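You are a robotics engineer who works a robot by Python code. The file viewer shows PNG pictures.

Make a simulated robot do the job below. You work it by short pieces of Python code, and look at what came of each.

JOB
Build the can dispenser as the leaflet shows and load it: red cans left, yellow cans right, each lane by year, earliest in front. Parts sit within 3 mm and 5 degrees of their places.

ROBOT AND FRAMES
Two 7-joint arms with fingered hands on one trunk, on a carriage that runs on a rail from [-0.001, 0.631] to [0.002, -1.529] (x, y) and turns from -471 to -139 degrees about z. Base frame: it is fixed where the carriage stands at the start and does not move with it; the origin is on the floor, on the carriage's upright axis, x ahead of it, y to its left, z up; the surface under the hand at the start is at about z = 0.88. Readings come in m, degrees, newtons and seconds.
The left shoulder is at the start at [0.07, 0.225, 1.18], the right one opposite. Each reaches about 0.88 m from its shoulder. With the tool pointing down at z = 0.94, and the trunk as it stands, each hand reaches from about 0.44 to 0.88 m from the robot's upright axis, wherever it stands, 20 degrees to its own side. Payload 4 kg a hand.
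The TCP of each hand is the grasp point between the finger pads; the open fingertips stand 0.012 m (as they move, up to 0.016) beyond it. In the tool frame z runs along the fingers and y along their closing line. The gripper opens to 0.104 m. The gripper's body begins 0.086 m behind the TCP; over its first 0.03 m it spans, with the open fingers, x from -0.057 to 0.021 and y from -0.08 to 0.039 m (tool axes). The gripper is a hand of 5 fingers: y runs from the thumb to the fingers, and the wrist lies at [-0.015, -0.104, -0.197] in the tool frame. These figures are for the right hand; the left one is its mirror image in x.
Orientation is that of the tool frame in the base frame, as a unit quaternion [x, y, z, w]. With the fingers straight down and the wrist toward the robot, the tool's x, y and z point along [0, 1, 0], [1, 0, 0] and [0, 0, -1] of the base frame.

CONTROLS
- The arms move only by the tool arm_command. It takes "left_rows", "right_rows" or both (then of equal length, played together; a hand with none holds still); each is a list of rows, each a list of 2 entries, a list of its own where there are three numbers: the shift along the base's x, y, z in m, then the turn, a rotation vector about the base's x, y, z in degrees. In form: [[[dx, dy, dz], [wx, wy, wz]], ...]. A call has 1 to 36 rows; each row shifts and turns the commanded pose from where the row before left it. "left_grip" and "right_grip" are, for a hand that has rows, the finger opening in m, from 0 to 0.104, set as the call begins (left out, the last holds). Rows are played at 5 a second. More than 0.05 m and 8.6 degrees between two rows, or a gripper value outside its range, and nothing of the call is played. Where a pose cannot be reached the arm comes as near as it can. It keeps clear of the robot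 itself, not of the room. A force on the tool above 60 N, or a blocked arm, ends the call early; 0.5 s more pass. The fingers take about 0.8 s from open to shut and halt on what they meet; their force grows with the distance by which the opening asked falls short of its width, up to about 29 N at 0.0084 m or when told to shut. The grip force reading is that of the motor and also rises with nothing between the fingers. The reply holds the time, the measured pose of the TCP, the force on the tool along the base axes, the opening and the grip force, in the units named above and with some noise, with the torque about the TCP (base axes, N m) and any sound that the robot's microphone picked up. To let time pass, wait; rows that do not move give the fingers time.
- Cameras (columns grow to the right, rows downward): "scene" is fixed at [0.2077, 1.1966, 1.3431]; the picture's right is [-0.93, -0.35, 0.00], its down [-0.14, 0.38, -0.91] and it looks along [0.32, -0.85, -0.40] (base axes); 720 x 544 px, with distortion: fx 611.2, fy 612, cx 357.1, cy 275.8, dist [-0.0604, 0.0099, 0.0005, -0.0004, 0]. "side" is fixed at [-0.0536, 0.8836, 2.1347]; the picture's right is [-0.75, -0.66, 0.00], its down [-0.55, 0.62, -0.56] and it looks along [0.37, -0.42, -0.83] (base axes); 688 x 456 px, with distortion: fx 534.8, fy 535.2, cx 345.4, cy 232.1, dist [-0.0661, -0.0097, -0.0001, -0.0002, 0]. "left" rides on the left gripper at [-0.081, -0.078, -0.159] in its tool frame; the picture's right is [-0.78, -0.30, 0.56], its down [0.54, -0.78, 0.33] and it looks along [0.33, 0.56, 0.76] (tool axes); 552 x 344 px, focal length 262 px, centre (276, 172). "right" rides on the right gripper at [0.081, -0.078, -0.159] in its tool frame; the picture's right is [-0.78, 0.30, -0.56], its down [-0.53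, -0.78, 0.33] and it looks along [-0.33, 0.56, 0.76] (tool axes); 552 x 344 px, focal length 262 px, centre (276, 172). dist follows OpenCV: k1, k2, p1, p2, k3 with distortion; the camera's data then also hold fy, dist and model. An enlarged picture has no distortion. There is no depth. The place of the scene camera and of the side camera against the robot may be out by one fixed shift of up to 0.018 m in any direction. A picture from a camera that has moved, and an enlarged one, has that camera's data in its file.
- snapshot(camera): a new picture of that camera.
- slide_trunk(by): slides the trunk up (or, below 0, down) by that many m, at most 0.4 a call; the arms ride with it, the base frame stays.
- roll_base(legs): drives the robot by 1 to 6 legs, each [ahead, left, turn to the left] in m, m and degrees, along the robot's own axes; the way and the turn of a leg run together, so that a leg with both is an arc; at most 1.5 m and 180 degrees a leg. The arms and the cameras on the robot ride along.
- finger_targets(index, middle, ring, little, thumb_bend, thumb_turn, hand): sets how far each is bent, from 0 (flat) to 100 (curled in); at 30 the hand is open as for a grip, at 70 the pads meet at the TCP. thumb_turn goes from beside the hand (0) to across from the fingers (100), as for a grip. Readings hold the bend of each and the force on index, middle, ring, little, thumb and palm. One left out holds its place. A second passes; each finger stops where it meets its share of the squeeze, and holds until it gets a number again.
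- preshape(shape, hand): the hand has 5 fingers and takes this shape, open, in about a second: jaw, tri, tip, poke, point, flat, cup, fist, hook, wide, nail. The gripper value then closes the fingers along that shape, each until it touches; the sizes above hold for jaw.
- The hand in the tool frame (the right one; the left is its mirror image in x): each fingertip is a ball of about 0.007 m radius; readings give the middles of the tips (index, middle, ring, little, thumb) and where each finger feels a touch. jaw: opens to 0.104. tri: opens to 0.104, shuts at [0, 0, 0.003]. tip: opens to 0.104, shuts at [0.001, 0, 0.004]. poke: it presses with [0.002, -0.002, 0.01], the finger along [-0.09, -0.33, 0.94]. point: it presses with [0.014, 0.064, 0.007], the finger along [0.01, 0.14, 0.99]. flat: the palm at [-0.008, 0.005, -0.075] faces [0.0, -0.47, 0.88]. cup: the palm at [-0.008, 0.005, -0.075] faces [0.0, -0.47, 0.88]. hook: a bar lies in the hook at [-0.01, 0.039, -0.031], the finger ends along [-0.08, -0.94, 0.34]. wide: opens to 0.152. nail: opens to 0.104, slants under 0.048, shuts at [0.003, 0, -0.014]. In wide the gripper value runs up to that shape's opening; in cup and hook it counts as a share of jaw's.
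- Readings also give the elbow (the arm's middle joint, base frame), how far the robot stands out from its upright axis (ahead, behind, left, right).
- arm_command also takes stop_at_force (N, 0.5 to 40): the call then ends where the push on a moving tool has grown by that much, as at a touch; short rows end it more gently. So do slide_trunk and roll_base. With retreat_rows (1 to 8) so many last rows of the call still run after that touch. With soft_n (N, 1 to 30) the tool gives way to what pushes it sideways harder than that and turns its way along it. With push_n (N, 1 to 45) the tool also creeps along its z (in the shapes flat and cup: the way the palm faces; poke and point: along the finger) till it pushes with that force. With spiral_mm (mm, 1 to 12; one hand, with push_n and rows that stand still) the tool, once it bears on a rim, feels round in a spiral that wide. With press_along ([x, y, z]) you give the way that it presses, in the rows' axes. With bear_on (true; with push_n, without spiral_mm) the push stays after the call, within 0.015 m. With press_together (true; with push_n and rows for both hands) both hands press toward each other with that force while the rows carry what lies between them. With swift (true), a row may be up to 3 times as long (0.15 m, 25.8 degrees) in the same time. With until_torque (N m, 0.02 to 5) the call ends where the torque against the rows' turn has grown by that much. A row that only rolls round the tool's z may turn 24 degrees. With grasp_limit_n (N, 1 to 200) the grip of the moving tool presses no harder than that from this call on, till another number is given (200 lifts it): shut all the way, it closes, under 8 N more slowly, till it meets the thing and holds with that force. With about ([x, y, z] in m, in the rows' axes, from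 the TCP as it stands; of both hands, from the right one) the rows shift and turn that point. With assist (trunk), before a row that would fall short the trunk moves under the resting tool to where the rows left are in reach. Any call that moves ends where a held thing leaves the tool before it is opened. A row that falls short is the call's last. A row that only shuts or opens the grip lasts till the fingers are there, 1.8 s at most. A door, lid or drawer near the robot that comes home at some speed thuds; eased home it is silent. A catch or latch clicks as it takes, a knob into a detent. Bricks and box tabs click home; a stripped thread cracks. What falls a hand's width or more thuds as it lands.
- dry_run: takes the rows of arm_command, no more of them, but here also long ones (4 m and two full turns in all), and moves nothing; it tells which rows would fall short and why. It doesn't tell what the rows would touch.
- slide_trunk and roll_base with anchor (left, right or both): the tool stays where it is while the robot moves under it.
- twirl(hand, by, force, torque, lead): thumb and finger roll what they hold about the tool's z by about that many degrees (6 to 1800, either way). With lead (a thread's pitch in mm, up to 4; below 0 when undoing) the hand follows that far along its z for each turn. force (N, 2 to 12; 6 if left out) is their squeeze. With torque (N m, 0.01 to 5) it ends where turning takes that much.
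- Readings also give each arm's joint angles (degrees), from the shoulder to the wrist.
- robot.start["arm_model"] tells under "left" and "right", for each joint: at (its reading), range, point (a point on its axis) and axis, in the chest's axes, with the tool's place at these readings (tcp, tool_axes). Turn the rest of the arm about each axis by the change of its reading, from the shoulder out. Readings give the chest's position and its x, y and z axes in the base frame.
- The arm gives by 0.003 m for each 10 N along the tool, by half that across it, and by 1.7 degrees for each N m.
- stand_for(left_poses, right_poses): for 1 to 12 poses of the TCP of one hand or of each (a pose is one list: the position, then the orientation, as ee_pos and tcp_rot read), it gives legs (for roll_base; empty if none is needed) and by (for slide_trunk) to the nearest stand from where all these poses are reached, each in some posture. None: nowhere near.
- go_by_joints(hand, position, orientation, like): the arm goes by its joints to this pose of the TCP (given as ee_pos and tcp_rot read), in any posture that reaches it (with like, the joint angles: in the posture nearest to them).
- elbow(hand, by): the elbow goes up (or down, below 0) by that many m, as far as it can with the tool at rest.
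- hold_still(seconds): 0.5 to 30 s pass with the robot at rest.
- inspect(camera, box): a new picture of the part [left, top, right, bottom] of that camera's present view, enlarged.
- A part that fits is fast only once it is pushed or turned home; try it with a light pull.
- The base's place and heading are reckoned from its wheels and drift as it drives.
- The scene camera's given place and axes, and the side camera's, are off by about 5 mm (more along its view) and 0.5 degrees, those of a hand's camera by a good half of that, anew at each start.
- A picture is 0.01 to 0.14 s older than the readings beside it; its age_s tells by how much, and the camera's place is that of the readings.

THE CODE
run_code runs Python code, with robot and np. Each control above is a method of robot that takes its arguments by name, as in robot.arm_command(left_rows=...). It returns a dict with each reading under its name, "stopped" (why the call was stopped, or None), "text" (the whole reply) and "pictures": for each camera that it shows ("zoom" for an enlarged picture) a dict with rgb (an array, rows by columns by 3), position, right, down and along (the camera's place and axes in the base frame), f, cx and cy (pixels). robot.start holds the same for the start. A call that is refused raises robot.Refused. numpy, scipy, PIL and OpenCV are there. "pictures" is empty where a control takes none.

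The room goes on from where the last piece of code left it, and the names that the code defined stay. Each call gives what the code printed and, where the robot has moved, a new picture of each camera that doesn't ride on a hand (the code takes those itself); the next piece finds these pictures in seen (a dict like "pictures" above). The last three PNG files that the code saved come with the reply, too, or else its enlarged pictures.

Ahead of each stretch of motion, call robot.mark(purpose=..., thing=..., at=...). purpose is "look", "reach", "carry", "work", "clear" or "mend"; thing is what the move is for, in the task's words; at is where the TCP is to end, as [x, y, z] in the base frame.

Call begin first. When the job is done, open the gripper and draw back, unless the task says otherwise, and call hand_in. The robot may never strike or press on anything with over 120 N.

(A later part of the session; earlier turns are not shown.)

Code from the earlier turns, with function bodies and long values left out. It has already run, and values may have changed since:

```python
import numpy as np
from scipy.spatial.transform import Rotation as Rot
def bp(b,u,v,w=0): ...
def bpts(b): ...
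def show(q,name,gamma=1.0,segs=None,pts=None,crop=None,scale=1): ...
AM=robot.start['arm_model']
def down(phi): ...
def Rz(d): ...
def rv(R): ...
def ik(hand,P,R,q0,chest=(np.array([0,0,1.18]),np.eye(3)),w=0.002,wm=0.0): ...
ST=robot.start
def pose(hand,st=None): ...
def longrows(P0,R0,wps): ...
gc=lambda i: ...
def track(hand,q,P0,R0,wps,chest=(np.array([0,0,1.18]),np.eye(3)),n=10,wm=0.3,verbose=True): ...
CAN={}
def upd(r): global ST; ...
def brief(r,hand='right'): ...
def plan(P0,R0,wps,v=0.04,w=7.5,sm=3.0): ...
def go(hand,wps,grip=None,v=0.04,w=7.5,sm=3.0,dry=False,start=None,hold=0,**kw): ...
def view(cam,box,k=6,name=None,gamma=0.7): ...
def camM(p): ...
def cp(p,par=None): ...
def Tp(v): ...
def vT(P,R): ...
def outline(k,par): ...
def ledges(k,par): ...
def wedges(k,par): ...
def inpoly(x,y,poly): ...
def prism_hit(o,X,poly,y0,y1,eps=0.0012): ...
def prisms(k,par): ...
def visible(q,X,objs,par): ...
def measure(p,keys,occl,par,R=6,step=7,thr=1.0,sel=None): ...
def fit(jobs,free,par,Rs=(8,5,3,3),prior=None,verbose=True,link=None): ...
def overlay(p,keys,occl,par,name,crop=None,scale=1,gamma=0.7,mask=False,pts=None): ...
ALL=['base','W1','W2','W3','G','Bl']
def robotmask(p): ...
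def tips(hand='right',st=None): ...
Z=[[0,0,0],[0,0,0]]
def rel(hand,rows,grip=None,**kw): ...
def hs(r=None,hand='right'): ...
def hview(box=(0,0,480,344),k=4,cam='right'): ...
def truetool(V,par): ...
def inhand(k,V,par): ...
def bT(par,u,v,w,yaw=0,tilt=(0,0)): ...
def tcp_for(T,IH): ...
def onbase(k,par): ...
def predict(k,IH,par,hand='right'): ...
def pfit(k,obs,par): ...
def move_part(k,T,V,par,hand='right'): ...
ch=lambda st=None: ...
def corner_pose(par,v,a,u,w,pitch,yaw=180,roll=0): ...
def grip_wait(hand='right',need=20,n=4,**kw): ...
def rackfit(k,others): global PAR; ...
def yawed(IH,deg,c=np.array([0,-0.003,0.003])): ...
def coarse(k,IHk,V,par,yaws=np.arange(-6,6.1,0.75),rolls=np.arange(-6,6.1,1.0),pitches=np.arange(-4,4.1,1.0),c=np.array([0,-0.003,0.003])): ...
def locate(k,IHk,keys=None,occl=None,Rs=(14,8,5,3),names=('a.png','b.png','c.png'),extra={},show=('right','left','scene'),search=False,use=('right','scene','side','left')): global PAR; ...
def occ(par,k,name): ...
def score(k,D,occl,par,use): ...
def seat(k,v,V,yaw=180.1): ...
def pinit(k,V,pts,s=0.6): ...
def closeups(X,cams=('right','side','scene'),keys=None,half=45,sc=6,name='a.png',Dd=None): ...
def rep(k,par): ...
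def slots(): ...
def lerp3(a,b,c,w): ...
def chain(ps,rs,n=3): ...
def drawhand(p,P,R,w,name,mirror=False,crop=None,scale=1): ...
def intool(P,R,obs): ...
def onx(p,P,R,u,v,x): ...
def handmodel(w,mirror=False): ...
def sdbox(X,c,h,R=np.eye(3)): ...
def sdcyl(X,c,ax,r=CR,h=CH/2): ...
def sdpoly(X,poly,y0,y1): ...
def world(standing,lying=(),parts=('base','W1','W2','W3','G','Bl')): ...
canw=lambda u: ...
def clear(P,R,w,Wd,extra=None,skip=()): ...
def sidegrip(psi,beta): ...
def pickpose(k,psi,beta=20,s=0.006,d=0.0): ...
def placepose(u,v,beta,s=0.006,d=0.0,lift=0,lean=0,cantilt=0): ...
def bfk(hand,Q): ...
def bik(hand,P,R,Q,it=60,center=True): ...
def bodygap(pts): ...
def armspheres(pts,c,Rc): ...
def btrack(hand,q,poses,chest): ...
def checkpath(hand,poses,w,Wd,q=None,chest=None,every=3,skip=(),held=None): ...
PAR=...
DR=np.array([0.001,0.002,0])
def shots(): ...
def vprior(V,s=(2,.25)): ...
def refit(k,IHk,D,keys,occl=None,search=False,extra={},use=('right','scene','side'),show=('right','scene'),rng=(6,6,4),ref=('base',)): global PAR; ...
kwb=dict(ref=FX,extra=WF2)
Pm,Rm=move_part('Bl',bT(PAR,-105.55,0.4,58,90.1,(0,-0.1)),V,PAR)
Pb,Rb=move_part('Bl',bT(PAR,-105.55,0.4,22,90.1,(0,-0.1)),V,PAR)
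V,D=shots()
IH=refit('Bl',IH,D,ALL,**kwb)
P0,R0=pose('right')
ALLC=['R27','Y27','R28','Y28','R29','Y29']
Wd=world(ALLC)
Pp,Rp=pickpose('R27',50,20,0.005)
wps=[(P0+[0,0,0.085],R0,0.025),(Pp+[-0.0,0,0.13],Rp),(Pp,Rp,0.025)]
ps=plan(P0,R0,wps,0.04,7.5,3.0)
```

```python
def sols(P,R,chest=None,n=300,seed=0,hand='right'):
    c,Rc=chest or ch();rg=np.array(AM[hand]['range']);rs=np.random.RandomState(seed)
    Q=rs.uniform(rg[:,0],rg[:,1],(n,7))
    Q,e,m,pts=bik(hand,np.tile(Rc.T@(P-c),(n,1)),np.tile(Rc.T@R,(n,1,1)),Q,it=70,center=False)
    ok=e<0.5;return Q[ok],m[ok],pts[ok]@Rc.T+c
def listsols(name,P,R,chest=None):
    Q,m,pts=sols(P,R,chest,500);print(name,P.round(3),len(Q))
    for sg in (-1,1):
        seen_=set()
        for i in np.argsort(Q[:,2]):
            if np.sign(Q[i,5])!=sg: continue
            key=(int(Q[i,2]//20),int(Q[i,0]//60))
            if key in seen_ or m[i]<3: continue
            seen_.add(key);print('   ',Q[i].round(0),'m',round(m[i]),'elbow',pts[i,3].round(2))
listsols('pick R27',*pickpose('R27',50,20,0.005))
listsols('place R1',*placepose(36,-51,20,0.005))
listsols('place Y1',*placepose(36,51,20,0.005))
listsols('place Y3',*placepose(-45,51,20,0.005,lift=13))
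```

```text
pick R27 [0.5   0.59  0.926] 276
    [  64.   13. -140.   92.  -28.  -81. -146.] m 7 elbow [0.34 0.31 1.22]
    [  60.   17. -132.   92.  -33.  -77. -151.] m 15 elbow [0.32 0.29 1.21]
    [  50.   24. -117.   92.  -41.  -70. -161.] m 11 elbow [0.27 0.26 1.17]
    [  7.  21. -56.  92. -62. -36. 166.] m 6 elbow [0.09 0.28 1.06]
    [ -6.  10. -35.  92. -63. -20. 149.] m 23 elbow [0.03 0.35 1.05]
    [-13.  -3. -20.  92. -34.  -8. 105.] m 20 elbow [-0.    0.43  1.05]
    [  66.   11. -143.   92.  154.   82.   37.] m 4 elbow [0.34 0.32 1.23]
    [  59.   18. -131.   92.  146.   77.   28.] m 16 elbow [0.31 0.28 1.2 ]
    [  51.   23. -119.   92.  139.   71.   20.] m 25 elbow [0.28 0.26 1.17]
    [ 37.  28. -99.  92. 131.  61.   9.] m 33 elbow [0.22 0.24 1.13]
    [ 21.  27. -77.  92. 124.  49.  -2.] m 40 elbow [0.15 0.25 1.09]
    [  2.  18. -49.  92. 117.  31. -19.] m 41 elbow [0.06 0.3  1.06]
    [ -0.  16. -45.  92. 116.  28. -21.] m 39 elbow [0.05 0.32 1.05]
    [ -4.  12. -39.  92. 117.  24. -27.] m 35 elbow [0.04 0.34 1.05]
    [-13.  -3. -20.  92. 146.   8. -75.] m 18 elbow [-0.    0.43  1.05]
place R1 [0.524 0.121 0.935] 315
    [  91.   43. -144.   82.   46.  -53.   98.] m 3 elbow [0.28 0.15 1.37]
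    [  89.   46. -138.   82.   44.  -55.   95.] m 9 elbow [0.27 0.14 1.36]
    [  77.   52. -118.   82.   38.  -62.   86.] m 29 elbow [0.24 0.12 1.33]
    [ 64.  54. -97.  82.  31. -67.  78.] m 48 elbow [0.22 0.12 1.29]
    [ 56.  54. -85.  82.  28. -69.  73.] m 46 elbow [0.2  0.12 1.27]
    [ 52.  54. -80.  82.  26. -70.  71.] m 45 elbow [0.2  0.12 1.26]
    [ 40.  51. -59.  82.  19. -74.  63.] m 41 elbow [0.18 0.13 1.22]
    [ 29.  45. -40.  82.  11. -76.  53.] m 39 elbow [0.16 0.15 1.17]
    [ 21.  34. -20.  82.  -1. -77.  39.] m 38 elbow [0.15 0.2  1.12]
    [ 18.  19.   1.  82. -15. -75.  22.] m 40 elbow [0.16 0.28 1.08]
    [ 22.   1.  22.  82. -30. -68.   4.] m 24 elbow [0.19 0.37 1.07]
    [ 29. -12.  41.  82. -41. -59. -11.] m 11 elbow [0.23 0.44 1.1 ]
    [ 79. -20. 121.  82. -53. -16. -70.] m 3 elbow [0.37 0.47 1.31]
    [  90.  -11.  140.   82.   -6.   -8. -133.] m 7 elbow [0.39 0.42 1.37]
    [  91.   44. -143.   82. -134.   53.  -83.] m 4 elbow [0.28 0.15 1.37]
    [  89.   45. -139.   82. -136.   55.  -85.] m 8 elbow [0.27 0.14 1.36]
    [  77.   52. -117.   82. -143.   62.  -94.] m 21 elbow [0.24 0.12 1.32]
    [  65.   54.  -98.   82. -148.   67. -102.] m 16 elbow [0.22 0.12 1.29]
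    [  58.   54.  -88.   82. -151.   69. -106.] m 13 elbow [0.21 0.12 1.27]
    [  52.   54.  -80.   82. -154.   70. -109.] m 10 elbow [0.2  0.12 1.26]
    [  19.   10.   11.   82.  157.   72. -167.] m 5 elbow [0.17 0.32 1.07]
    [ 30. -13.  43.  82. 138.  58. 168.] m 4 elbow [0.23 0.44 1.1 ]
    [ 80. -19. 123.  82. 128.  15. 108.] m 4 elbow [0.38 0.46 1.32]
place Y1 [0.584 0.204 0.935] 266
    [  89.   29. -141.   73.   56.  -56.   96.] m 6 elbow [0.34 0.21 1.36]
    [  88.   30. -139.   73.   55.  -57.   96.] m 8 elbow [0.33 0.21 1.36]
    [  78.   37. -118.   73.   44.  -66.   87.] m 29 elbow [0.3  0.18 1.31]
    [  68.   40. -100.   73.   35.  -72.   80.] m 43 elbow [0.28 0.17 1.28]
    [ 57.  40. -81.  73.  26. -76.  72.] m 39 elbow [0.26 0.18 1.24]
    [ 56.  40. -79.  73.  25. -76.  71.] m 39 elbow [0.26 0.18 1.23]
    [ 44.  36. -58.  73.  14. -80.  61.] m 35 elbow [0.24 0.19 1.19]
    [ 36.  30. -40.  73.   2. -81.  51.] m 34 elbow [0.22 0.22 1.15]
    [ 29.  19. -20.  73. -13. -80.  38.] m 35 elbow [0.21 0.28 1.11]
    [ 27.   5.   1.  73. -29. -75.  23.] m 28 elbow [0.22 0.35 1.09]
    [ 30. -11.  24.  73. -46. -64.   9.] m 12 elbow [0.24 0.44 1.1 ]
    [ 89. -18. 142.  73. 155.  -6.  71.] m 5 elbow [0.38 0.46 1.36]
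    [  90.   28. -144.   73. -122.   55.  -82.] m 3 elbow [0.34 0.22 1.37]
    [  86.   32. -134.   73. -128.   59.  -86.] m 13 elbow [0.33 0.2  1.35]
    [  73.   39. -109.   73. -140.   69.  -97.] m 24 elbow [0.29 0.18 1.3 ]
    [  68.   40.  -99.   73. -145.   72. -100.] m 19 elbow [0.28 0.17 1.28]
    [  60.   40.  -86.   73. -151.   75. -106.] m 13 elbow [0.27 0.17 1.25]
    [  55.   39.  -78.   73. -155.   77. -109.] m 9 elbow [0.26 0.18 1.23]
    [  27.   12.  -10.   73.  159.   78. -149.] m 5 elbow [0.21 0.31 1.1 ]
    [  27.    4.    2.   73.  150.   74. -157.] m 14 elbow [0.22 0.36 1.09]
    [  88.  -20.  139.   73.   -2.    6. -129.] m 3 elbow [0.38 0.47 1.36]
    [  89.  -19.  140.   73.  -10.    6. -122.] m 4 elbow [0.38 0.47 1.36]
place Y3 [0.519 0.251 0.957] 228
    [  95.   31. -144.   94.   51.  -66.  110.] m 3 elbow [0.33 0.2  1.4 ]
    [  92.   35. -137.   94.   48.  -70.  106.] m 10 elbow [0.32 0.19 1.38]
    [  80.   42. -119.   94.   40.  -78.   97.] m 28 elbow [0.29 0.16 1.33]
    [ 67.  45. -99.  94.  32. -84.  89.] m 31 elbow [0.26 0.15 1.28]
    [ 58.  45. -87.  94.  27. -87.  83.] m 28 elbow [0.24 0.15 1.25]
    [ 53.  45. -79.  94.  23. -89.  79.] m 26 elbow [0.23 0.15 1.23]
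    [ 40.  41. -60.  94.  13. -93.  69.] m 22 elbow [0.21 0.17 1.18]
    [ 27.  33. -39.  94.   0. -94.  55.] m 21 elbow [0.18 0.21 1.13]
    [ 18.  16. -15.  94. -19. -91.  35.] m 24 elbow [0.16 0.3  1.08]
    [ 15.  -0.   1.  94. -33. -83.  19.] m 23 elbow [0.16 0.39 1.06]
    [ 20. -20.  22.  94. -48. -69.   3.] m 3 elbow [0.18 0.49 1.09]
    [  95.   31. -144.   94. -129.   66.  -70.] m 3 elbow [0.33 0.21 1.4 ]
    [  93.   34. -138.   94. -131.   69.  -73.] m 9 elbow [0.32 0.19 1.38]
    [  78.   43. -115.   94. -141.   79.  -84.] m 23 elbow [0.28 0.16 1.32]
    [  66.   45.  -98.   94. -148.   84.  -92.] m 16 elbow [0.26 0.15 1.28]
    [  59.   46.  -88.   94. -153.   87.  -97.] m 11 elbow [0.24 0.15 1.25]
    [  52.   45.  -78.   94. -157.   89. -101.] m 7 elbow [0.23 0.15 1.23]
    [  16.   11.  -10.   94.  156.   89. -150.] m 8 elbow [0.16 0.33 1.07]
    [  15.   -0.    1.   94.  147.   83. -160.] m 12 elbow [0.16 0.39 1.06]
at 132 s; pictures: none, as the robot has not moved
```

```python
def listsols2(name,P,R,Wd,skip,chest=None,w=0.075):
    chest=chest or ch();c,Rc=chest
    Q,m,pts=sols(P,R,chest,500);print(name,P.round(3),len(Q),clear(P,R,w,Wd,skip=skip+('table',))[:2])
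    for sg in (-1,1):
        seen_=set()
        for i in np.argsort(Q[:,2]):
            if np.sign(Q[i,5])!=sg: continue
            key=(int(Q[i,2]//25),int(Q[i,0]//80))
            if key in seen_ or m[i]<3: continue
            As=armspheres((pts[i]-c)@Rc,*chest)
            cl=min((round(float((f(As[:,:3])-As[:,3]).min())*1000),n) for n,f in Wd.items() if n not in skip)
            seen_.add(key);print('   ',Q[i].round(0),'m',round(m[i]),'elbow',pts[i,3].round(2),cl)
CAN['Y28b']=np.array([0.50,0.56])
listsols2('Y27',*pickpose('Y27',86,20,0.005),world(ALLC[1:]),('Y27',))
listsols2('R28',*pickpose('R28',58,20,0.005),world(ALLC[2:]),('R28',))
listsols2('Y28b',*pickpose('Y28b',50,20,0.005),world(ALLC[4:]),('Y28',))
listsols2('R29',*pickpose('R29',65,20,0.005),world(ALLC[4:]),('R29',))
listsols2('Y29',*pickpose('Y29',72,20,0.005),world(ALLC[5:]),('Y29',))
```

```text
Y27 [0.51  0.694 0.926] 269 [(15.7, 'R29', 'wrist'), (18.3, 'Y29', 'wrist')]
    [  69.    7. -142.   77.  -58.  -49. -129.] m 5 elbow [0.35 0.34 1.25] (18, 'R29')
    [  58.   16. -121.   77.  -68.  -36. -139.] m 26 elbow [0.32 0.29 1.2 ] (11, 'R29')
    [  46.   21. -100.   77.  -77.  -23. -147.] m 25 elbow [0.27 0.27 1.15] (7, 'R29')
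    [  29.   20.  -74.   77.  -90.   -7. -154.] m 18 elbow [0.2  0.28 1.1 ] (5, 'R29')
    [ 15.  13. -49.  77.  87. -10.   9.] m 36 elbow [0.14 0.33 1.06] (7, 'R29')
    [  5.  -1. -25.  77.  73. -28.  -1.] m 22 elbow [0.1  0.41 1.05] (15, 'R29')
    [  1. -20.   1.  77.  59. -47. -14.] m 3 elbow [0.08 0.51 1.06] (25, 'R29')
    [  68.    8. -140.   77.  121.   47.   50.] m 7 elbow [0.35 0.33 1.24] (17, 'R29')
    [  56.   18. -117.   77.  110.   33.   39.] m 30 elbow [0.31 0.29 1.19] (10, 'R29')
    [ 43.  21. -96.  77. 101.  20.  31.] m 44 elbow [0.26 0.27 1.15] (6, 'R29')
    [ 25.  19. -66.  77.  75.   2.  35.] m 42 elbow [0.18 0.29 1.09] (5, 'R29')
    [   1.  -16.   -5.   77. -118.   43.  169.] m 3 elbow [0.08 0.49 1.06] (23, 'R29')
R28 [0.393 0.766 0.926] 221 [(21.2, 'Y29', 'palm'), (159.4, 'leaflet', 'middle')]
    [  48.   -2. -129.   87.  -32.  -85. -164.] m 8 elbow [0.29 0.4  1.15] (101, 'table')
    [  44.    1. -124.   87.  -37.  -82. -168.] m 4 elbow [0.28 0.39 1.13] (101, 'table')
    [ 12.   9. -83.  87. -64. -55. 169.] m 3 elbow [0.12 0.36 1.05] (105, 'table')
    [  5.   7. -74.  87. -69. -48. 165.] m 7 elbow [0.08 0.37 1.05] (107, 'table')
    [ -2.   4. -65.  87. -75. -40. 161.] m 11 elbow [0.04 0.39 1.04] (110, 'table')
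    [-15.  -4. -47.  87. -87. -24. 156.] m 16 elbow [-0.02  0.44  1.05] (116, 'table')
    [  55.   -9. -140.   87.  158.   90.   26.] m 6 elbow [0.32 0.44 1.18] (102, 'table')
    [  43.    1. -123.   87.  143.   81.   11.] m 21 elbow [0.27 0.39 1.13] (101, 'table')
    [ 25.   8. -99.  87. 126.  67.  -3.] m 31 elbow [0.19 0.35 1.08] (102, 'table')
    [  5.   7. -73.  87. 110.  48. -15.] m 30 elbow [0.08 0.37 1.05] (108, 'table')
    [ -8.   1. -57.  87. 100.  33. -21.] m 24 elbow [0.01 0.41 1.04] (112, 'table')
    [-13.  -3. -50.  87.  95.  27. -23.] m 20 elbow [-0.01  0.43  1.05] (115, 'table')
Y28b [0.5   0.56  0.926] 280 [(13.1, 'R29', 'wrist'), (41.3, 'Y29', 'thumb')]
    [  66.   16. -143.   93.  -30.  -81. -142.] m 4 elbow [0.34 0.29 1.23] (31, 'R29')
    [  55.   25. -125.   93.  -40.  -72. -155.] m 17 elbow [0.29 0.24 1.19] (31, 'R29')
    [  38.   32. -100.   93.  -50.  -60. -168.] m 4 elbow [0.22 0.22 1.14] (34, 'R29')
    [  5.  24. -53.  93. -62. -33. 167.] m 5 elbow [0.08 0.27 1.07] (45, 'R29')
    [  2.  22. -48.  93. -62. -30. 164.] m 8 elbow [0.06 0.28 1.06] (47, 'R29')
    [ -1.  19. -43.  93. -62. -26. 160.] m 12 elbow [0.05 0.3  1.06] (48, 'R29')
    [-10.   6. -25.  93. -49. -11. 129.] m 29 elbow [0.   0.37 1.05] (55, 'R29')
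    [-16. -19.   1.  93.  60. -18.  -5.] m 4 elbow [-0.01  0.51  1.07] (62, 'R29')
    [  65.   17. -141.   93.  149.   80.   36.] m 6 elbow [0.33 0.29 1.23] (31, 'R29')
    [  55.   25. -125.   93.  140.   72.   25.] m 22 elbow [0.29 0.24 1.19] (31, 'R29')
    [ 37.  32. -99.  93. 130.  59.  11.] m 34 elbow [0.21 0.22 1.14] (34, 'R29')
    [ 18.  30. -72.  93. 122.  45.  -2.] m 42 elbow [0.13 0.23 1.1 ] (40, 'R29')
    [  2.  22. -48.  93. 118.  30. -16.] m 45 elbow [0.06 0.28 1.06] (47, 'R29')
    [ -0.  20. -45.  93. 117.  27. -19.] m 43 elbow [0.05 0.29 1.06] (48, 'R29')
    [-10.   6. -25.  93. 132.  11. -51.] m 29 elbow [0.   0.37 1.05] (55, 'R29')
R29 [0.383 0.42  0.926] 240 [(45.2, 'base', 'ring'), (58.6, 'W1', 'middle')]
    [  60.   50. -142.  102.  -74.  -66. -137.] m 5 elbow [0.22 0.13 1.26] (112, 'table')
    [  48.   57. -124.  102.  -80.  -55. -140.] m 23 elbow [0.17 0.11 1.24] (113, 'table')
    [  30.   60. -100.  102.  -87.  -45. -141.] m 31 elbow [0.11 0.1  1.22] (115, 'table')
    [   7.   59.  -70.  102.  -97.  -33. -141.] m 31 elbow [0.05 0.11 1.2 ] (117, 'table')
    [  -1.   57.  -59.  102. -102.  -28. -139.] m 33 elbow [0.03 0.12 1.19] (118, 'table')
    [  -9.   54.  -47.  102. -111.  -22. -135.] m 37 elbow [0.01 0.13 1.17] (119, 'table')
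    [-25.  36. -18. 102. 159. -11. -59.] m 5 elbow [-0.07  0.21  1.12] (121, 'table')
    [-28.  14.   3. 102. 100. -30. -16.] m 37 elbow [-0.09  0.32  1.08] (120, 'table')
    [-21. -11.  26. 102.  79. -58. -16.] m 12 elbow [-0.05  0.46  1.06] (115, 'table')
    [ 166.  129.  140.  102. -119.  -18. -129.] m 4 elbow [-0.01  0.15  1.16] (119, 'table')
    [  57.   52. -137.  102.  104.   63.   42.] m 10 elbow [0.2  0.12 1.25] (112, 'table')
    [  46.   57. -122.  102.   99.   54.   40.] m 25 elbow [0.16 0.11 1.24] (114, 'table')
    [ 28.  60. -97. 102.  92.  44.  39.] m 42 elbow [0.11 0.1  1.22] (115, 'table')
    [  8.  59. -71. 102.  83.  33.  39.] m 42 elbow [0.06 0.11 1.2 ] (117, 'table')
    [ -0.  58. -60. 102.  78.  28.  41.] m 42 elbow [0.03 0.12 1.19] (118, 'table')
    [ -7.  55. -50. 102.  71.  23.  44.] m 42 elbow [0.01 0.13 1.17] (119, 'table')
    [-22.  42. -25. 102.  18.  11.  86.] m 42 elbow [-0.05  0.18  1.14] (120, 'table')
    [-25.   0.  15. 102. -93.  45. 165.] m 7 elbow [-0.08  0.4   1.07] (118, 'table')
    [ -19.  -14.   30.  102. -104.   62.  162.] m 9 elbow [-0.04  0.48  1.06] (115, 'table')
Y29 [0.396 0.627 0.926] 274 [(148.8, 'leaflet', 'middle'), (182.6, 'base', 'palm')]
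    [  62.   18. -143.  100.  -49.  -73. -150.] m 4 elbow [0.32 0.28 1.21] (89, 'table')
    [  48.   30. -122.  100.  -58.  -59. -162.] m 10 elbow [0.25 0.22 1.17] (88, 'table')
    [  0.  30. -58. 100. -69. -18. 168.] m 4 elbow [0.05 0.24 1.08] (92, 'table')
    [ -4.  27. -52. 100. -66. -14. 161.] m 11 elbow [0.03 0.26 1.07] (93, 'table')
    [ -7.  25. -48. 100. -62. -11. 154.] m 18 elbow [0.01 0.27 1.07] (93, 'table')
    [-24.  -5. -12. 100.  70. -26.  -8.] m 18 elbow [-0.07  0.44  1.07] (98, 'table')
    [  62.   18. -144.  100.  131.   74.   30.] m 3 elbow [0.32 0.28 1.22] (89, 'table')
    [  48.   30. -122.  100.  122.   59.   19.] m 25 elbow [0.25 0.22 1.17] (88, 'table')
    [ 31.  35. -99. 100. 115.  44.   9.] m 44 elbow [0.18 0.2  1.13] (89, 'table')
    [ 12.  34. -74. 100. 111.  29.  -2.] m 44 elbow [0.1  0.22 1.1 ] (90, 'table')
    [ -0.  30. -57. 100. 111.  18. -13.] m 44 elbow [0.04 0.24 1.08] (92, 'table')
    [ -6.  25. -48. 100. 117.  11. -25.] m 44 elbow [0.02 0.27 1.07] (93, 'table')
    [ -26.  -17.   -2.  100. -113.   38.  163.] m 6 elbow [-0.06  0.51  1.08] (99, 'table')
at 132 s; pictures: none, as the robot has not moved
```

```python
U1,U2,U3=73.5,20.9,-31.7
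for nm,v,ly,us,lift in [('R1',-51,[],(30,36,42),1),('Y1',51,[(U1,-51)],(30,36,42),1),('R2',-51,[(U1,-51),(U1,51)],(-14,-8),1),('Y2',51,[(U1,-51),(U1,51),(U2,-51)],(-14,-8),1)]:
    Wd=world([],ly)
    for u in us:
        for beta in (16,20,24,28):
            print(nm,u,beta,[ (s,clear(*placepose(u,v,beta,s,lift=lift),0.060,Wd)[:2]) for s in (0.004,0.010)])
```

```text
R1 30 16 [(0.004, [(6.3, 'W3', 'little'), (12.5, 'G', 'middle')]), (0.01, [(7.6, 'W2', 'thumb'), (12.3, 'W3', 'little')])]
R1 30 20 [(0.004, [(8.1, 'W3', 'little'), (8.4, 'W2', 'thumb')]), (0.01, [(3.5, 'W2', 'thumb'), (12.6, 'G', 'middle')])]
R1 30 24 [(0.004, [(3.6, 'W2', 'thumb'), (10.1, 'W3', 'little')]), (0.01, [(-0.4, 'W2', 'thumb'), (12.6, 'G', 'middle')])]
R1 30 28 [(0.004, [(-1.1, 'W2', 'thumb'), (12.4, 'W3', 'little')]), (0.01, [(-4.2, 'W2', 'thumb'), (12.5, 'G', 'middle')])]
R1 36 16 [(0.004, [(6.3, 'W3', 'little'), (6.8, 'G', 'middle')]), (0.01, [(6.8, 'G', 'middle'), (7.8, 'W2', 'thumb')])]
R1 36 20 [(0.004, [(6.8, 'G', 'middle'), (8.1, 'W3', 'little')]), (0.01, [(3.7, 'W2', 'thumb'), (6.8, 'G', 'middle')])]
R1 36 24 [(0.004, [(4.4, 'W2', 'thumb'), (6.8, 'G', 'middle')]), (0.01, [(-0.3, 'W2', 'thumb'), (6.8, 'G', 'middle')])]
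R1 36 28 [(0.004, [(-0.2, 'W2', 'thumb'), (6.8, 'G', 'middle')]), (0.01, [(-4.2, 'W2', 'thumb'), (6.7, 'G', 'middle')])]
R1 42 16 [(0.004, [(1.1, 'G', 'middle'), (6.3, 'W3', 'little')]), (0.01, [(1.1, 'G', 'middle'), (8.0, 'W2', 'thumb')])]
R1 42 20 [(0.004, [(1.1, 'G', 'middle'), (8.1, 'W3', 'little')]), (0.01, [(1.1, 'G', 'middle'), (3.9, 'W2', 'thumb')])]
R1 42 24 [(0.004, [(1.1, 'G', 'middle'), (5.2, 'W2', 'thumb')]), (0.01, [(-0.2, 'W2', 'thumb'), (1.1, 'G', 'middle')])]
R1 42 28 [(0.004, [(0.7, 'W2', 'thumb'), (1.1, 'G', 'middle')]), (0.01, [(-4.1, 'W2', 'thumb'), (1.1, 'G', 'middle')])]
Y1 30 16 [(0.004, [(5.8, 'W2', 'little'), (12.4, 'G', 'middle')]), (0.01, [(7.4, 'W1', 'thumb'), (11.8, 'W2', 'little')])]
Y1 30 20 [(0.004, [(7.6, 'W2', 'little'), (8.2, 'W1', 'thumb')]), (0.01, [(3.4, 'W1', 'thumb'), (12.5, 'G', 'middle')])]
Y1 30 24 [(0.004, [(3.4, 'W1', 'thumb'), (9.6, 'W2', 'little')]), (0.01, [(-0.6, 'W1', 'thumb'), (12.5, 'G', 'middle')])]
Y1 30 28 [(0.004, [(-1.3, 'W1', 'thumb'), (11.9, 'W2', 'little')]), (0.01, [(-4.3, 'W1', 'thumb'), (12.4, 'G', 'middle')])]
Y1 36 16 [(0.004, [(5.8, 'W2', 'little'), (6.7, 'G', 'middle')]), (0.01, [(6.7, 'G', 'middle'), (7.6, 'W1', 'thumb')])]
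Y1 36 20 [(0.004, [(6.7, 'G', 'middle'), (7.6, 'W2', 'little')]), (0.01, [(3.5, 'W1', 'thumb'), (6.7, 'G', 'middle')])]
Y1 36 24 [(0.004, [(4.2, 'W1', 'thumb'), (6.7, 'G', 'middle')]), (0.01, [(-0.5, 'W1', 'thumb'), (6.7, 'G', 'middle')])]
Y1 36 28 [(0.004, [(-0.4, 'W1', 'thumb'), (6.7, 'G', 'middle')]), (0.01, [(-4.3, 'W1', 'thumb'), (6.7, 'G', 'middle')])]
Y1 42 16 [(0.004, [(1.0, 'G', 'middle'), (5.8, 'W2', 'little')]), (0.01, [(1.0, 'G', 'middle'), (7.9, 'W1', 'thumb')])]
Y1 42 20 [(0.004, [(1.0, 'G', 'middle'), (7.6, 'W2', 'little')]), (0.01, [(1.0, 'G', 'middle'), (3.7, 'W1', 'thumb')])]
Y1 42 24 [(0.004, [(1.0, 'G', 'middle'), (5.0, 'W1', 'thumb')]), (0.01, [(-0.4, 'W1', 'thumb'), (1.0, 'G', 'middle')])]
Y1 42 28 [(0.004, [(0.5, 'W1', 'thumb'), (1.0, 'G', 'middle')]), (0.01, [(-4.3, 'W1', 'thumb'), (1.0, 'G', 'middle')])]
R2 -14 16 [(0.004, [(6.2, 'W3', 'little'), (9.5, 'W2', 'thumb')]), (0.01, [(3.9, 'W2', 'thumb'), (12.2, 'W3', 'little')])]
R2 -14 20 [(0.004, [(4.5, 'W2', 'thumb'), (8.0, 'W3', 'little')]), (0.01, [(-1.1, 'W2', 'thumb'), (12.5, 'can0', 'middle')])]
R2 -14 24 [(0.004, [(-0.5, 'W2', 'thumb'), (10.1, 'W3', 'little')]), (0.01, [(-6.1, 'W2', 'thumb'), (12.8, 'can0', 'middle')])]
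R2 -14 28 [(0.004, [(-5.4, 'W2', 'thumb'), (12.2, 'W3', 'little')]), (0.01, [(-11.1, 'W2', 'thumb'), (13.0, 'can0', 'middle')])]
R2 -8 16 [(0.004, [(6.2, 'W3', 'little'), (6.8, 'can0', 'middle')]), (0.01, [(4.4, 'W2', 'thumb'), (6.8, 'can0', 'middle')])]
R2 -8 20 [(0.004, [(4.9, 'W2', 'thumb'), (7.1, 'can0', 'middle')]), (0.01, [(-0.6, 'W2', 'thumb'), (7.1, 'can0', 'middle')])]
R2 -8 24 [(0.004, [(-0.1, 'W2', 'thumb'), (7.4, 'can0', 'middle')]), (0.01, [(-5.5, 'W2', 'thumb'), (7.4, 'can0', 'middle')])]
R2 -8 28 [(0.004, [(-5.1, 'W2', 'thumb'), (7.6, 'can0', 'middle')]), (0.01, [(-10.4, 'W2', 'thumb'), (7.6, 'can0', 'middle')])]
Y2 -14 16 [(0.004, [(5.8, 'W2', 'little'), (9.3, 'W1', 'thumb')]), (0.01, [(3.7, 'W1', 'thumb'), (11.8, 'W2', 'little')])]
Y2 -14 20 [(0.004, [(4.3, 'W1', 'thumb'), (7.6, 'W2', 'little')]), (0.01, [(-1.3, 'W1', 'thumb'), (12.5, 'can1', 'middle')])]
Y2 -14 24 [(0.004, [(-0.7, 'W1', 'thumb'), (9.6, 'W2', 'little')]), (0.01, [(-6.3, 'W1', 'thumb'), (12.8, 'can1', 'middle')])]
Y2 -14 28 [(0.004, [(-5.7, 'W1', 'thumb'), (11.8, 'W2', 'little')]), (0.01, [(-11.3, 'W1', 'thumb'), (13.0, 'can1', 'middle')])]
Y2 -8 16 [(0.004, [(5.8, 'W2', 'little'), (6.8, 'can1', 'middle')]), (0.01, [(4.2, 'W1', 'thumb'), (6.8, 'can1', 'middle')])]
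Y2 -8 20 [(0.004, [(4.6, 'W1', 'thumb'), (7.1, 'can1', 'middle')]), (0.01, [(-0.8, 'W1', 'thumb'), (7.1, 'can1', 'middle')])]
Y2 -8 24 [(0.004, [(-0.4, 'W1', 'thumb'), (7.4, 'can1', 'middle')]), (0.01, [(-5.7, 'W1', 'thumb'), (7.4, 'can1', 'middle')])]
Y2 -8 28 [(0.004, [(-5.4, 'W1', 'thumb'), (7.6, 'can1', 'middle')]), (0.01, [(-10.6, 'W1', 'thumb'), (7.6, 'can1', 'middle')])]
at 132 s; pictures: none, as the robot has not moved
```

```python
def near(P,R,like,chest=None,hand='right',center=False):
    c,Rc=chest or ch();Q,e,m,pt=bik(hand,(Rc.T@(P-c))[None],(Rc.T@R)[None],np.array(like,float)[None],it=60,center=center);return Q[0],e[0],m[0]
def cansph(s=0.005,beta=20,d=0):
    b=np.radians(beta);ax=np.array([np.cos(b),0,-np.sin(b)]);f=np.array([np.sin(b),0,np.cos(b)]);c=-s*ax-d*f
    e1=np.array([0,1.,0]);out=[]
    for t in(-0.0335,0,0.0335):
        for a in np.radians(np.arange(0,360,45)): out.append(np.r_[c+t*ax+0.0195*(np.cos(a)*e1+np.sin(a)*f),0.009])
    return np.array(out)
def jpath(q0,q1,Wd,w,held=None,n=11,skip=(),hand='right',pr=True):
    c,Rc=ch();Q=np.linspace(q0,q1,n);p,A,pts,_=bfk(hand,Q);L=0;worst=(1e9,)
    for i in range(n):
        P=c+Rc@p[i];R=Rc@A[i];S,N=handmodel(w);As=armspheres(pts[i],c,Rc)
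        if held is not None: S=np.r_[S,held];N=np.r_[N,['held']*len(held)]
        X=np.r_[S[:,:3]@R.T+P,As[:,:3]];rr=np.r_[S[:,3],As[:,3]];N=np.r_[N,['arm']*len(As)]
        cl=min((round(float((d:=f(X)-rr).min())*1000),nn,str(N[d.argmin()])) for nn,f in Wd.items() if nn not in skip);worst=min(worst,cl)
        if pr: print('  ',Q[i].round(0),P.round(3),'x',R[:,0].round(2),'z',R[:,2].round(2),cl)
    print('  length',np.linalg.norm(np.diff(p,axis=0),axis=1).sum().round(3),'turn',round(sum(np.degrees(Rot.from_matrix(A[i+1]@A[i].T).magnitude()) for i in range(n-1))),'worst',worst)
Pp,Rp=pickpose('R27',50,20,0.005);Pl,Rl_=placepose(34,-51,20,0.005,lift=115)
Wd=world(ALLC[1:])
qs,e,m=near(P0+[0,0,0.085],R0,ST['right_joint angles'],center=True);print('lifted',qs.round(0),m)
for nm,lp,ll in [('A',[60,17,-132,92,-33,-77,-151],[77,52,-117,82,-143,62,-94]),('B',[5,20,-52,92,118,33,-17],[56,54,-85,82,28,-69,73])]:
    qa,e,m=near(Pp+[0,0,0.115],Rp,lp,center=True);qb,e2,m2=near(Pl,Rl_,ll,center=True);print(nm,qa.round(0),round(m),qb.round(0),round(m2))
    jpath(qs,qa,world(ALLC),0.075,n=9)
    jpath(qa,qb,Wd,0.053,cansph(),n=9)
```

```text
lifted [  79.   83. -103.  128. -148.   61.  -92.] 15.728399093414481
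A [  73.   23. -131.  113.  -24.  -83. -160.] 12 [  86.   61. -109.   95. -138.   74. -105.] 26
   [  79.   83. -103.  128. -148.   61.  -92.] [0.424 0.22  1.073] x [0.45 0.89 0.05] z [ 0.06  0.03 -1.  ] (56, 'W2', 'index')
   [  78.   76. -106.  126. -132.   43. -101.] [0.411 0.345 1.044] x [0.2  0.93 0.32] z [-0.1   0.35 -0.93] (24, 'Bl', 'ring')
   [  77.   68. -110.  124. -117.   25. -109.] [0.392 0.454 1.053] x [0.05 0.79 0.61] z [-0.23  0.61 -0.76] (57, 'Y28', 'ring')
   [  77.   61. -113.  123. -101.    7. -118.] [0.384 0.536 1.083] x [0.02 0.55 0.83] z [-0.29  0.8  -0.53] (94, 'Y28', 'little')
   [  76.   53. -117.  121.  -86.  -11. -126.] [0.396 0.589 1.115] x [0.04 0.31 0.95] z [-0.23  0.93 -0.29] (110, 'R27', 'little')
   [  75.   45. -120.  119.  -71.  -29. -135.] [0.426 0.618 1.129] x [0.07 0.14 0.99] z [-0.07  0.99 -0.13] (116, 'R27', 'little')
   [  75.   38. -124.  117.  -55.  -47. -143.] [0.462 0.626 1.118] x [0.11 0.07 0.99] z [ 0.16  0.98 -0.08] (103, 'R27', 'little')
   [  74.   30. -127.  115.  -40.  -65. -151.] [0.49  0.616 1.084] x [0.15 0.11 0.98] z [ 0.4   0.9  -0.16] (72, 'R27', 'little')
   [  73.   23. -131.  113.  -24.  -83. -160.] [0.5  0.59 1.04] x [0.22 0.26 0.94] z [ 0.6   0.72 -0.34] (45, 'R27', 'little')
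  length 0.569 turn 145 worst (24, 'Bl', 'ring')
   [  73.   23. -131.  113.  -24.  -83. -160.] [0.5  0.59 1.04] x [0.22 0.26 0.94] z [ 0.6   0.72 -0.34] (62, 'Y27', 'held')
   [  75.   27. -128.  111.  -38.  -63. -153.] [0.505 0.624 1.071] x [0.12 0.18 0.98] z [ 0.39  0.89 -0.21] (67, 'Y27', 'held')
   [  76.   32. -125.  108.  -52.  -43. -146.] [0.494 0.639 1.085] x [0.06 0.2  0.98] z [ 0.14  0.97 -0.21] (79, 'Y27', 'held')
   [  78.   37. -123.  106.  -67.  -24. -139.] [0.479 0.628 1.075] x [0.01 0.33 0.94] z [-0.09  0.94 -0.33] (70, 'Y27', 'held')
   [  80.   42. -120.  104.  -81.   -4. -133.] [0.473 0.585 1.044] x [-0.02  0.54  0.84] z [-0.23  0.82 -0.53] (54, 'Y29', 'held')
   [  81.   46. -117.  102.  -95.   15. -126.] [0.483 0.506 1.008] x [-0.01  0.77  0.63] z [-0.28  0.6  -0.75] (16, 'Y28', 'held')
   [  83.   51. -114.   99. -109.   35. -119.] [0.505 0.395 0.987] x [0.08 0.94 0.32] z [-0.26  0.33 -0.91] (-1, 'Bl', 'held')
   [  84.   56. -112.   97. -123.   54. -112.] [0.524 0.261 0.999] x [ 0.28  0.96 -0.04] z [-0.22  0.02 -0.98] (-11, 'W1', 'held')
   [  86.   61. -109.   95. -138.   74. -105.] [0.522 0.122 1.05 ] x [ 0.55  0.76 -0.34] z [-0.2  -0.28 -0.94] (43, 'W2', 'held')
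  length 0.63 turn 156 worst (-11, 'W1', 'held')
B [ 11.  27. -57. 113. 141.  48. -35.] 23 [ 66.  62. -83.  95.  35. -80.  67.] 35
   [  79.   83. -103.  128. -148.   61.  -92.] [0.424 0.22  1.073] x [0.45 0.89 0.05] z [ 0.06  0.03 -1.  ] (56, 'W2', 'index')
   [  70.   76.  -97.  126. -112.   59.  -85.] [0.35  0.346 1.031] x [0.69 0.68 0.22] z [-0.29  0.55 -0.79] (41, 'W2', 'middle')
   [ 62.  69. -91. 124. -76.  58. -78.] [0.287 0.469 1.068] x [0.91 0.42 0.03] z [-0.4   0.88 -0.25] (75, 'R29', 'middle')
   [ 53.  62. -86. 122. -40.  56. -71.] [0.269 0.556 1.158] x [ 0.86  0.3  -0.41] z [-0.18  0.93  0.31] (150, 'W1', 'cam')
   [ 45.  55. -80. 121.  -3.  55. -64.] [0.311 0.591 1.249] x [ 0.47  0.43 -0.77] z [0.26 0.76 0.59] (129, 'R29', 'cam')
   [ 36.  48. -74. 119.  33.  53. -57.] [0.395 0.583 1.287] x [-0.08  0.72 -0.69] z [0.69 0.54 0.48] (134, 'R29', 'wrist')
   [ 28.  41. -68. 117.  69.  52. -50.] [0.478 0.561 1.248] x [-0.43  0.9  -0.13] z [0.89 0.44 0.1 ] (118, 'R29', 'wrist')
   [ 20.  34. -62. 115. 105.  50. -42.] [0.519 0.557 1.15 ] x [-0.3   0.75  0.59] z [ 0.81  0.53 -0.25] (111, 'R29', 'wrist')
   [ 11.  27. -57. 113. 141.  48. -35.] [0.5  0.59 1.04] x [0.22 0.26 0.94] z [ 0.6   0.72 -0.34] (45, 'R27', 'little')
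  length 0.937 turn 368 worst (41, 'W2', 'middle')
   [ 11.  27. -57. 113. 141.  48. -35.] [0.5  0.59 1.04] x [0.22 0.26 0.94] z [ 0.6   0.72 -0.34] (62, 'Y27', 'held')
   [ 18.  31. -60. 111. 128.  32. -23.] [0.509 0.613 1.093] x [-0.08  0.26  0.96] z [ 0.49  0.85 -0.19] (90, 'Y27', 'held')
   [ 25.  35. -63. 108. 115.  16. -10.] [0.495 0.632 1.108] x [-0.28  0.28  0.92] z [ 0.26  0.94 -0.21] (89, 'R29', 'wrist')
   [ 32.  40. -66. 106. 101.   0.   3.] [0.476 0.629 1.086] x [-0.36  0.36  0.86] z [ 0.03  0.93 -0.38] (81, 'Y27', 'held')
   [ 39.  44. -70. 104.  88. -16.  16.] [0.469 0.59  1.04 ] x [-0.36  0.54  0.76] z [-0.13  0.78 -0.61] (54, 'Y29', 'held')
   [ 46.  49. -73. 102.  75. -32.  28.] [0.48  0.51  0.995] x [-0.28  0.77  0.58] z [-0.21  0.54 -0.82] (9, 'Y28', 'held')
   [ 52.  53. -76.  99.  62. -48.  41.] [0.501 0.394 0.973] x [-0.09  0.96  0.28] z [-0.23  0.25 -0.94] (-3, 'Bl', 'held')
   [ 59.  57. -79.  97.  49. -64.  54.] [0.521 0.259 0.991] x [ 0.2   0.98 -0.07] z [-0.22 -0.03 -0.97] (-7, 'W1', 'held')
   [ 66.  62. -83.  95.  35. -80.  67.] [0.522 0.122 1.05 ] x [ 0.55  0.76 -0.34] z [-0.2  -0.28 -0.94] (43, 'W2', 'held')
  length 0.675 turn 173 worst (-7, 'W1', 'held')
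at 132 s; pictures: none, as the robot has not moved
```

```python
def wristpath(qa,qb,Pa,Pb,n=9,bulge=(0,0,0),dq=np.zeros(7),hand='right'):
    """level path from Pa to Pb along which j3,j5,j6,j7 change evenly"""
    c,Rc=ch();out=[];Qs=[]
    for t in np.linspace(0,1,n):
        b=4*t*(1-t);q=qa*(1-t)+qb*t+b*np.array(dq);P=Pa*(1-t)+Pb*t+b*np.array(bulge);Pc=Rc.T@(P-c)
        for _ in range(20):
            p,A,pts,axs=bfk(hand,q[None]);J=np.cross(axs[0],p[0]-pts[0]).T[:,[0,1,3]]
            q[[0,1,3]]+=np.degrees(np.linalg.solve(J.T@J+1e-5*np.eye(3),J.T@(Pc-p[0])))
        out.append((P,Rc@A[0]));Qs.append(q.copy())
    return out,np.array(Qs)
def dry(wps,start=None,hand='right'):
    P,R=pose(hand);rows=longrows(P,R,[(w[0],w[1]) for w in wps])
    t=robot.dry_run(**{hand+'_rows':rows})['text'].split('\n')[0];print(len(rows),'rows:',t);return t
Pp,Rp=pickpose('R27',52,20,0.005)
qa,e,m=near(Pp+[0,0,0.115],Rp,[60,17,-132,92,-33,-77,-151],center=True)
for dq5 in (0,30,-30):
    mid,Qs=wristpath(qs,qa,P0+[0,0,0.085],Pp+[0,0,0.115],9,dq=[0,0,0,0,dq5,0,-dq5])
    if dq5==0: print(Qs.round(0))
    dry([(P0+[0,0,0.085],R0)]+mid[1:-1]+[(Pp+[0,0,0.115],Rp),(Pp,Rp)])
```

```text
[[  79.   83. -103.  128. -148.   61.  -92.]
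 [  82.   83. -106.  124. -133.   43. -101.]
 [  82.   81. -110.  119. -117.   26. -109.]
 [  79.   77. -113.  115. -102.    8. -118.]
 [  74.   70. -117.  112.  -87.  -10. -126.]
 [  71.   62. -120.  112.  -72.  -27. -135.]
 [  69.   52. -124.  114.  -56.  -45. -143.]
 [  70.   39. -127.  115.  -41.  -62. -151.]
 [  74.   24. -131.  113.  -26.  -80. -160.]]
10 rows: right hand would fall short: row 9, 10 (row 9: the arm would meet the robot's body; short by 0.018 m and 4.0 degrees; another posture of the arm reaches the last pose; with assist the robot looks for a place from which the rows are in reach)
10 rows: every row is in reach
10 rows: every row is in reach
at 132 s; pictures: scene, side
```

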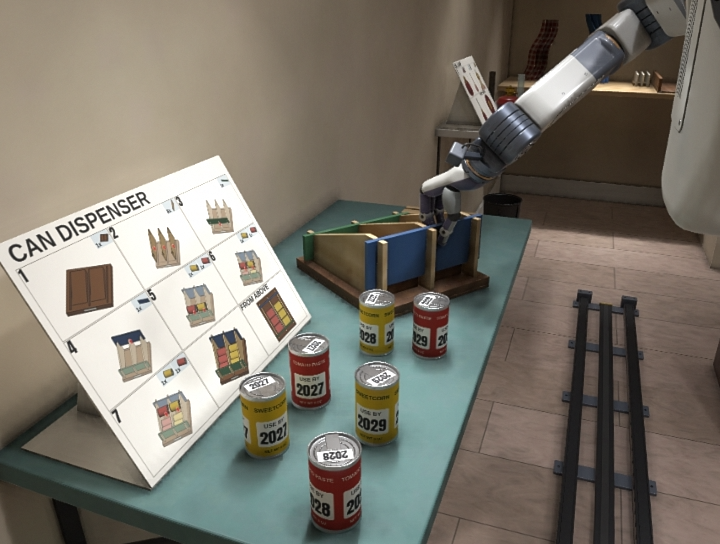

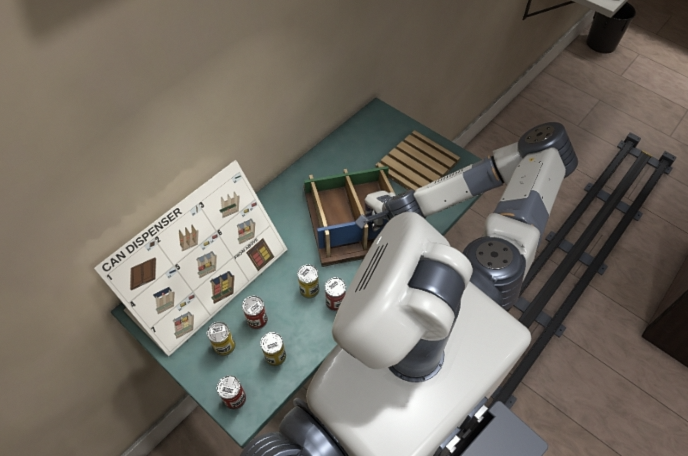

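```python
def turn(ps): return round(sum(np.degrees(Rot.from_matrix(ps[i+1][1]@ps[i][1].T).magnitude()) for i in range(len(ps)-1)))
JOB={'R27':(52,20,34,-51,1,[60,17,-132,92,-33,-77,-151]),'Y27':(86,22,34,51,1,[58,16,-121,77,-68,-36,-139]),'R28':(64,20,-9,-51,1,[48,-2,-129,87,-32,-85,-164]),
     'Y28b':(56,20,-9,51,1,[55,25,-125,93,-40,-72,-155]),'R29':(70,20,-45,-51,13,[30,60,-100,102,-87,-45,-141]),'Y29':(85,20,-45,51,13,[48,30,-122,100,-58,-59,-162])}
LP=[77,52,-117,82,-143,62,-94]
for k,(psi,beta,u,v,lift,like) in JOB.items():
    Pp,Rp=pickpose(k,psi,beta,0.005);Pl,Rl_=placepose(u,v,beta,0.005,lift=lift);Ph=np.r_[Pl[:2],1.06]
    qa,e,m=near(Pp+[0,0,0.115],Rp,like,center=True);qb,e2,m2=near(Ph,Rl_,LP,center=True);print(k,qa.round(0),round(m),qb.round(0),round(m2))
    for dq5 in (30,-30):
        m1,_=wristpath(qs,qa,P0+[0,0,0.085],Pp+[0,0,0.115],7,dq=[0,0,0,0,dq5,0,-dq5]);m2,_=wristpath(qa,qb,Pp+[0,0,0.115],Ph,7,dq=[0,0,0,0,dq5,0,-dq5])
        print('  dq5',dq5,'turns',turn(m1),turn(m2),end=' ')
        dry([(P0+[0,0,0.085],R0)]+m1[1:-1]+[(Pp+[0,0,0.115],Rp),(Pp,Rp),(Pp+[0,0,0.115],Rp)]+m2[1:-1]+[(Ph,Rl_),(Pl,Rl_)])
```

```text
R27 [  74.   24. -131.  113.  -26.  -80. -160.] 12 [  87.   61. -109.   96. -137.   75. -106.] 27
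  dq5 30 turns 97 114 16 rows: every row is in reach
  dq5 -30 turns 119 132 16 rows: every row is in reach
Y27 [  78.   20. -128.   99.  -43.  -39. -154.] 18 [  89.   44. -111.   86. -132.   80. -102.] 32
  dq5 30 turns 85 110 16 rows: every row is in reach
  dq5 -30 turns 86 107 16 rows: every row is in reach
R28 [  70.   -4. -133.  110.  -18.  -91. -163.] 9 [  87.   64. -109.  105. -139.   80. -101.] 25
  dq5 30 turns 104 121 16 rows: right hand would fall short: row 6, 7, 8, 9, 10 (row 6: the arm would meet the robot's body; short by 0.004 m and 0.0 degrees; another posture of the arm reaches the last pose; with assist the robot looks for a place from which the rows are in reach)
  dq5 -30 turns 141 152 16 rows: every row is in reach
Y28b [  73.   32. -130.  114.  -33.  -71. -160.] 12 [  89.   47. -112.   96. -133.   83.  -95.] 31
  dq5 30 turns 92 120 16 rows: every row is in reach
  dq5 -30 turns 108 125 16 rows: every row is in reach
R29 [  36.   75.  -94.  122.  -81.  -32. -148.] 22 [  87.   66. -110.  112. -141.   83.  -97.] 23
  dq5 30 turns 84 110 16 rows: every row is in reach
  dq5 -30 turns 78 101 16 rows: every row is in reach
Y29 [  71.   36. -131.  119.  -53.  -49. -162.] 10 [  90.   48. -113.  104. -134.   87.  -90.] 28
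  dq5 30 turns 84 117 16 rows: every row is in reach
  dq5 -30 turns 89 111 16 rows: every row is in reach
at 132 s; pictures: scene, side
```

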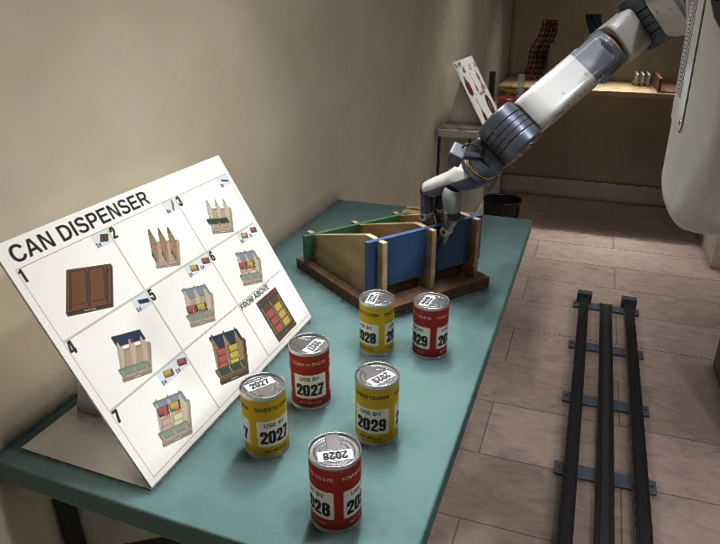

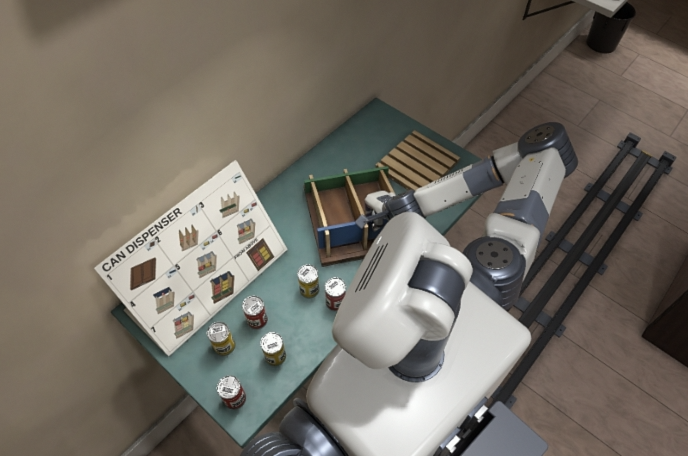

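```python
Cb,Rb_=Tp(PAR['base']);Uv,Vv=Rb_[:,0],Rb_[:,1]
P0,R0=pose('right');Pup=P0+[0,0,0.075]-0.004*Vv
robot.mark(purpose='clear',thing='blue back panel',at=[float(x) for x in Pup])
r=rel('right',[Z,(-0.002*Vv+[0,0,0.008],[0,0,0]),(-0.002*Vv+[0,0,0.017],[0,0,0]),([0,0,0.025],[0,0,0]),([0,0,0.025],[0,0,0])],grip=0.024)
k='R27';psi,beta,u,v,lift,like=JOB[k]
Pp,Rp=pickpose(k,psi,beta,0.005);Pp=Pp-DR;Ph=Pp+[0,0,0.105]
P1,R1=pose('right');q1=np.array(ST['right_joint angles'],float)
qa,e,m=near(Ph,Rp,like,center=True)
mid,Qs=wristpath(q1,qa,P1,Ph,7,bulge=(0,0,0.025),dq=[0,0,0,0,30,0,-30])
wps=mid[1:-1]+[(Ph,Rp)]
ps=plan(P1,R1,wps,0.04,7.5,3.0);Wd=world(ALLC)
print(min(clear(P,R,0.075,Wd)[0] for P,R in ps))
t=dry(ps+[(Pp,Rp)])
if 'every row' in t:
    robot.mark(purpose='reach',thing='red 2027 can',at=[float(x) for x in Pp])
    r=go('right',wps,grip=0.078)
    V=hview();show(V,'a.png') if False else None
```

```text
stop: None t 135.2 P [0.4196 0.2182 1.0607] phi -26.81 z [ 0.0566  0.0301 -0.9979] F [0.4, 1.2, 0.5] M [0.0, 0.01, 0.0] w 0.0239 gf 0.1 ff [0.0, 0.0, 0.0, 0.0, 0.1, 0.0] q [87.9, 82.9, -115.1, 127.6, -150.2, 58.7, -89.6] chest [-0.0008, 0.6267, 1.3833]
(22.3, 'W1', 'little')
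18 rows: right hand would fall short: row 16, 17, 18 (row 16: the arm would meet the robot's body; short by 0.018 m and 3.0 degrees; another posture of the arm reaches the last pose; with assist the robot looks for a place from which the rows are in reach)
at 135 s; pictures: scene, side
```

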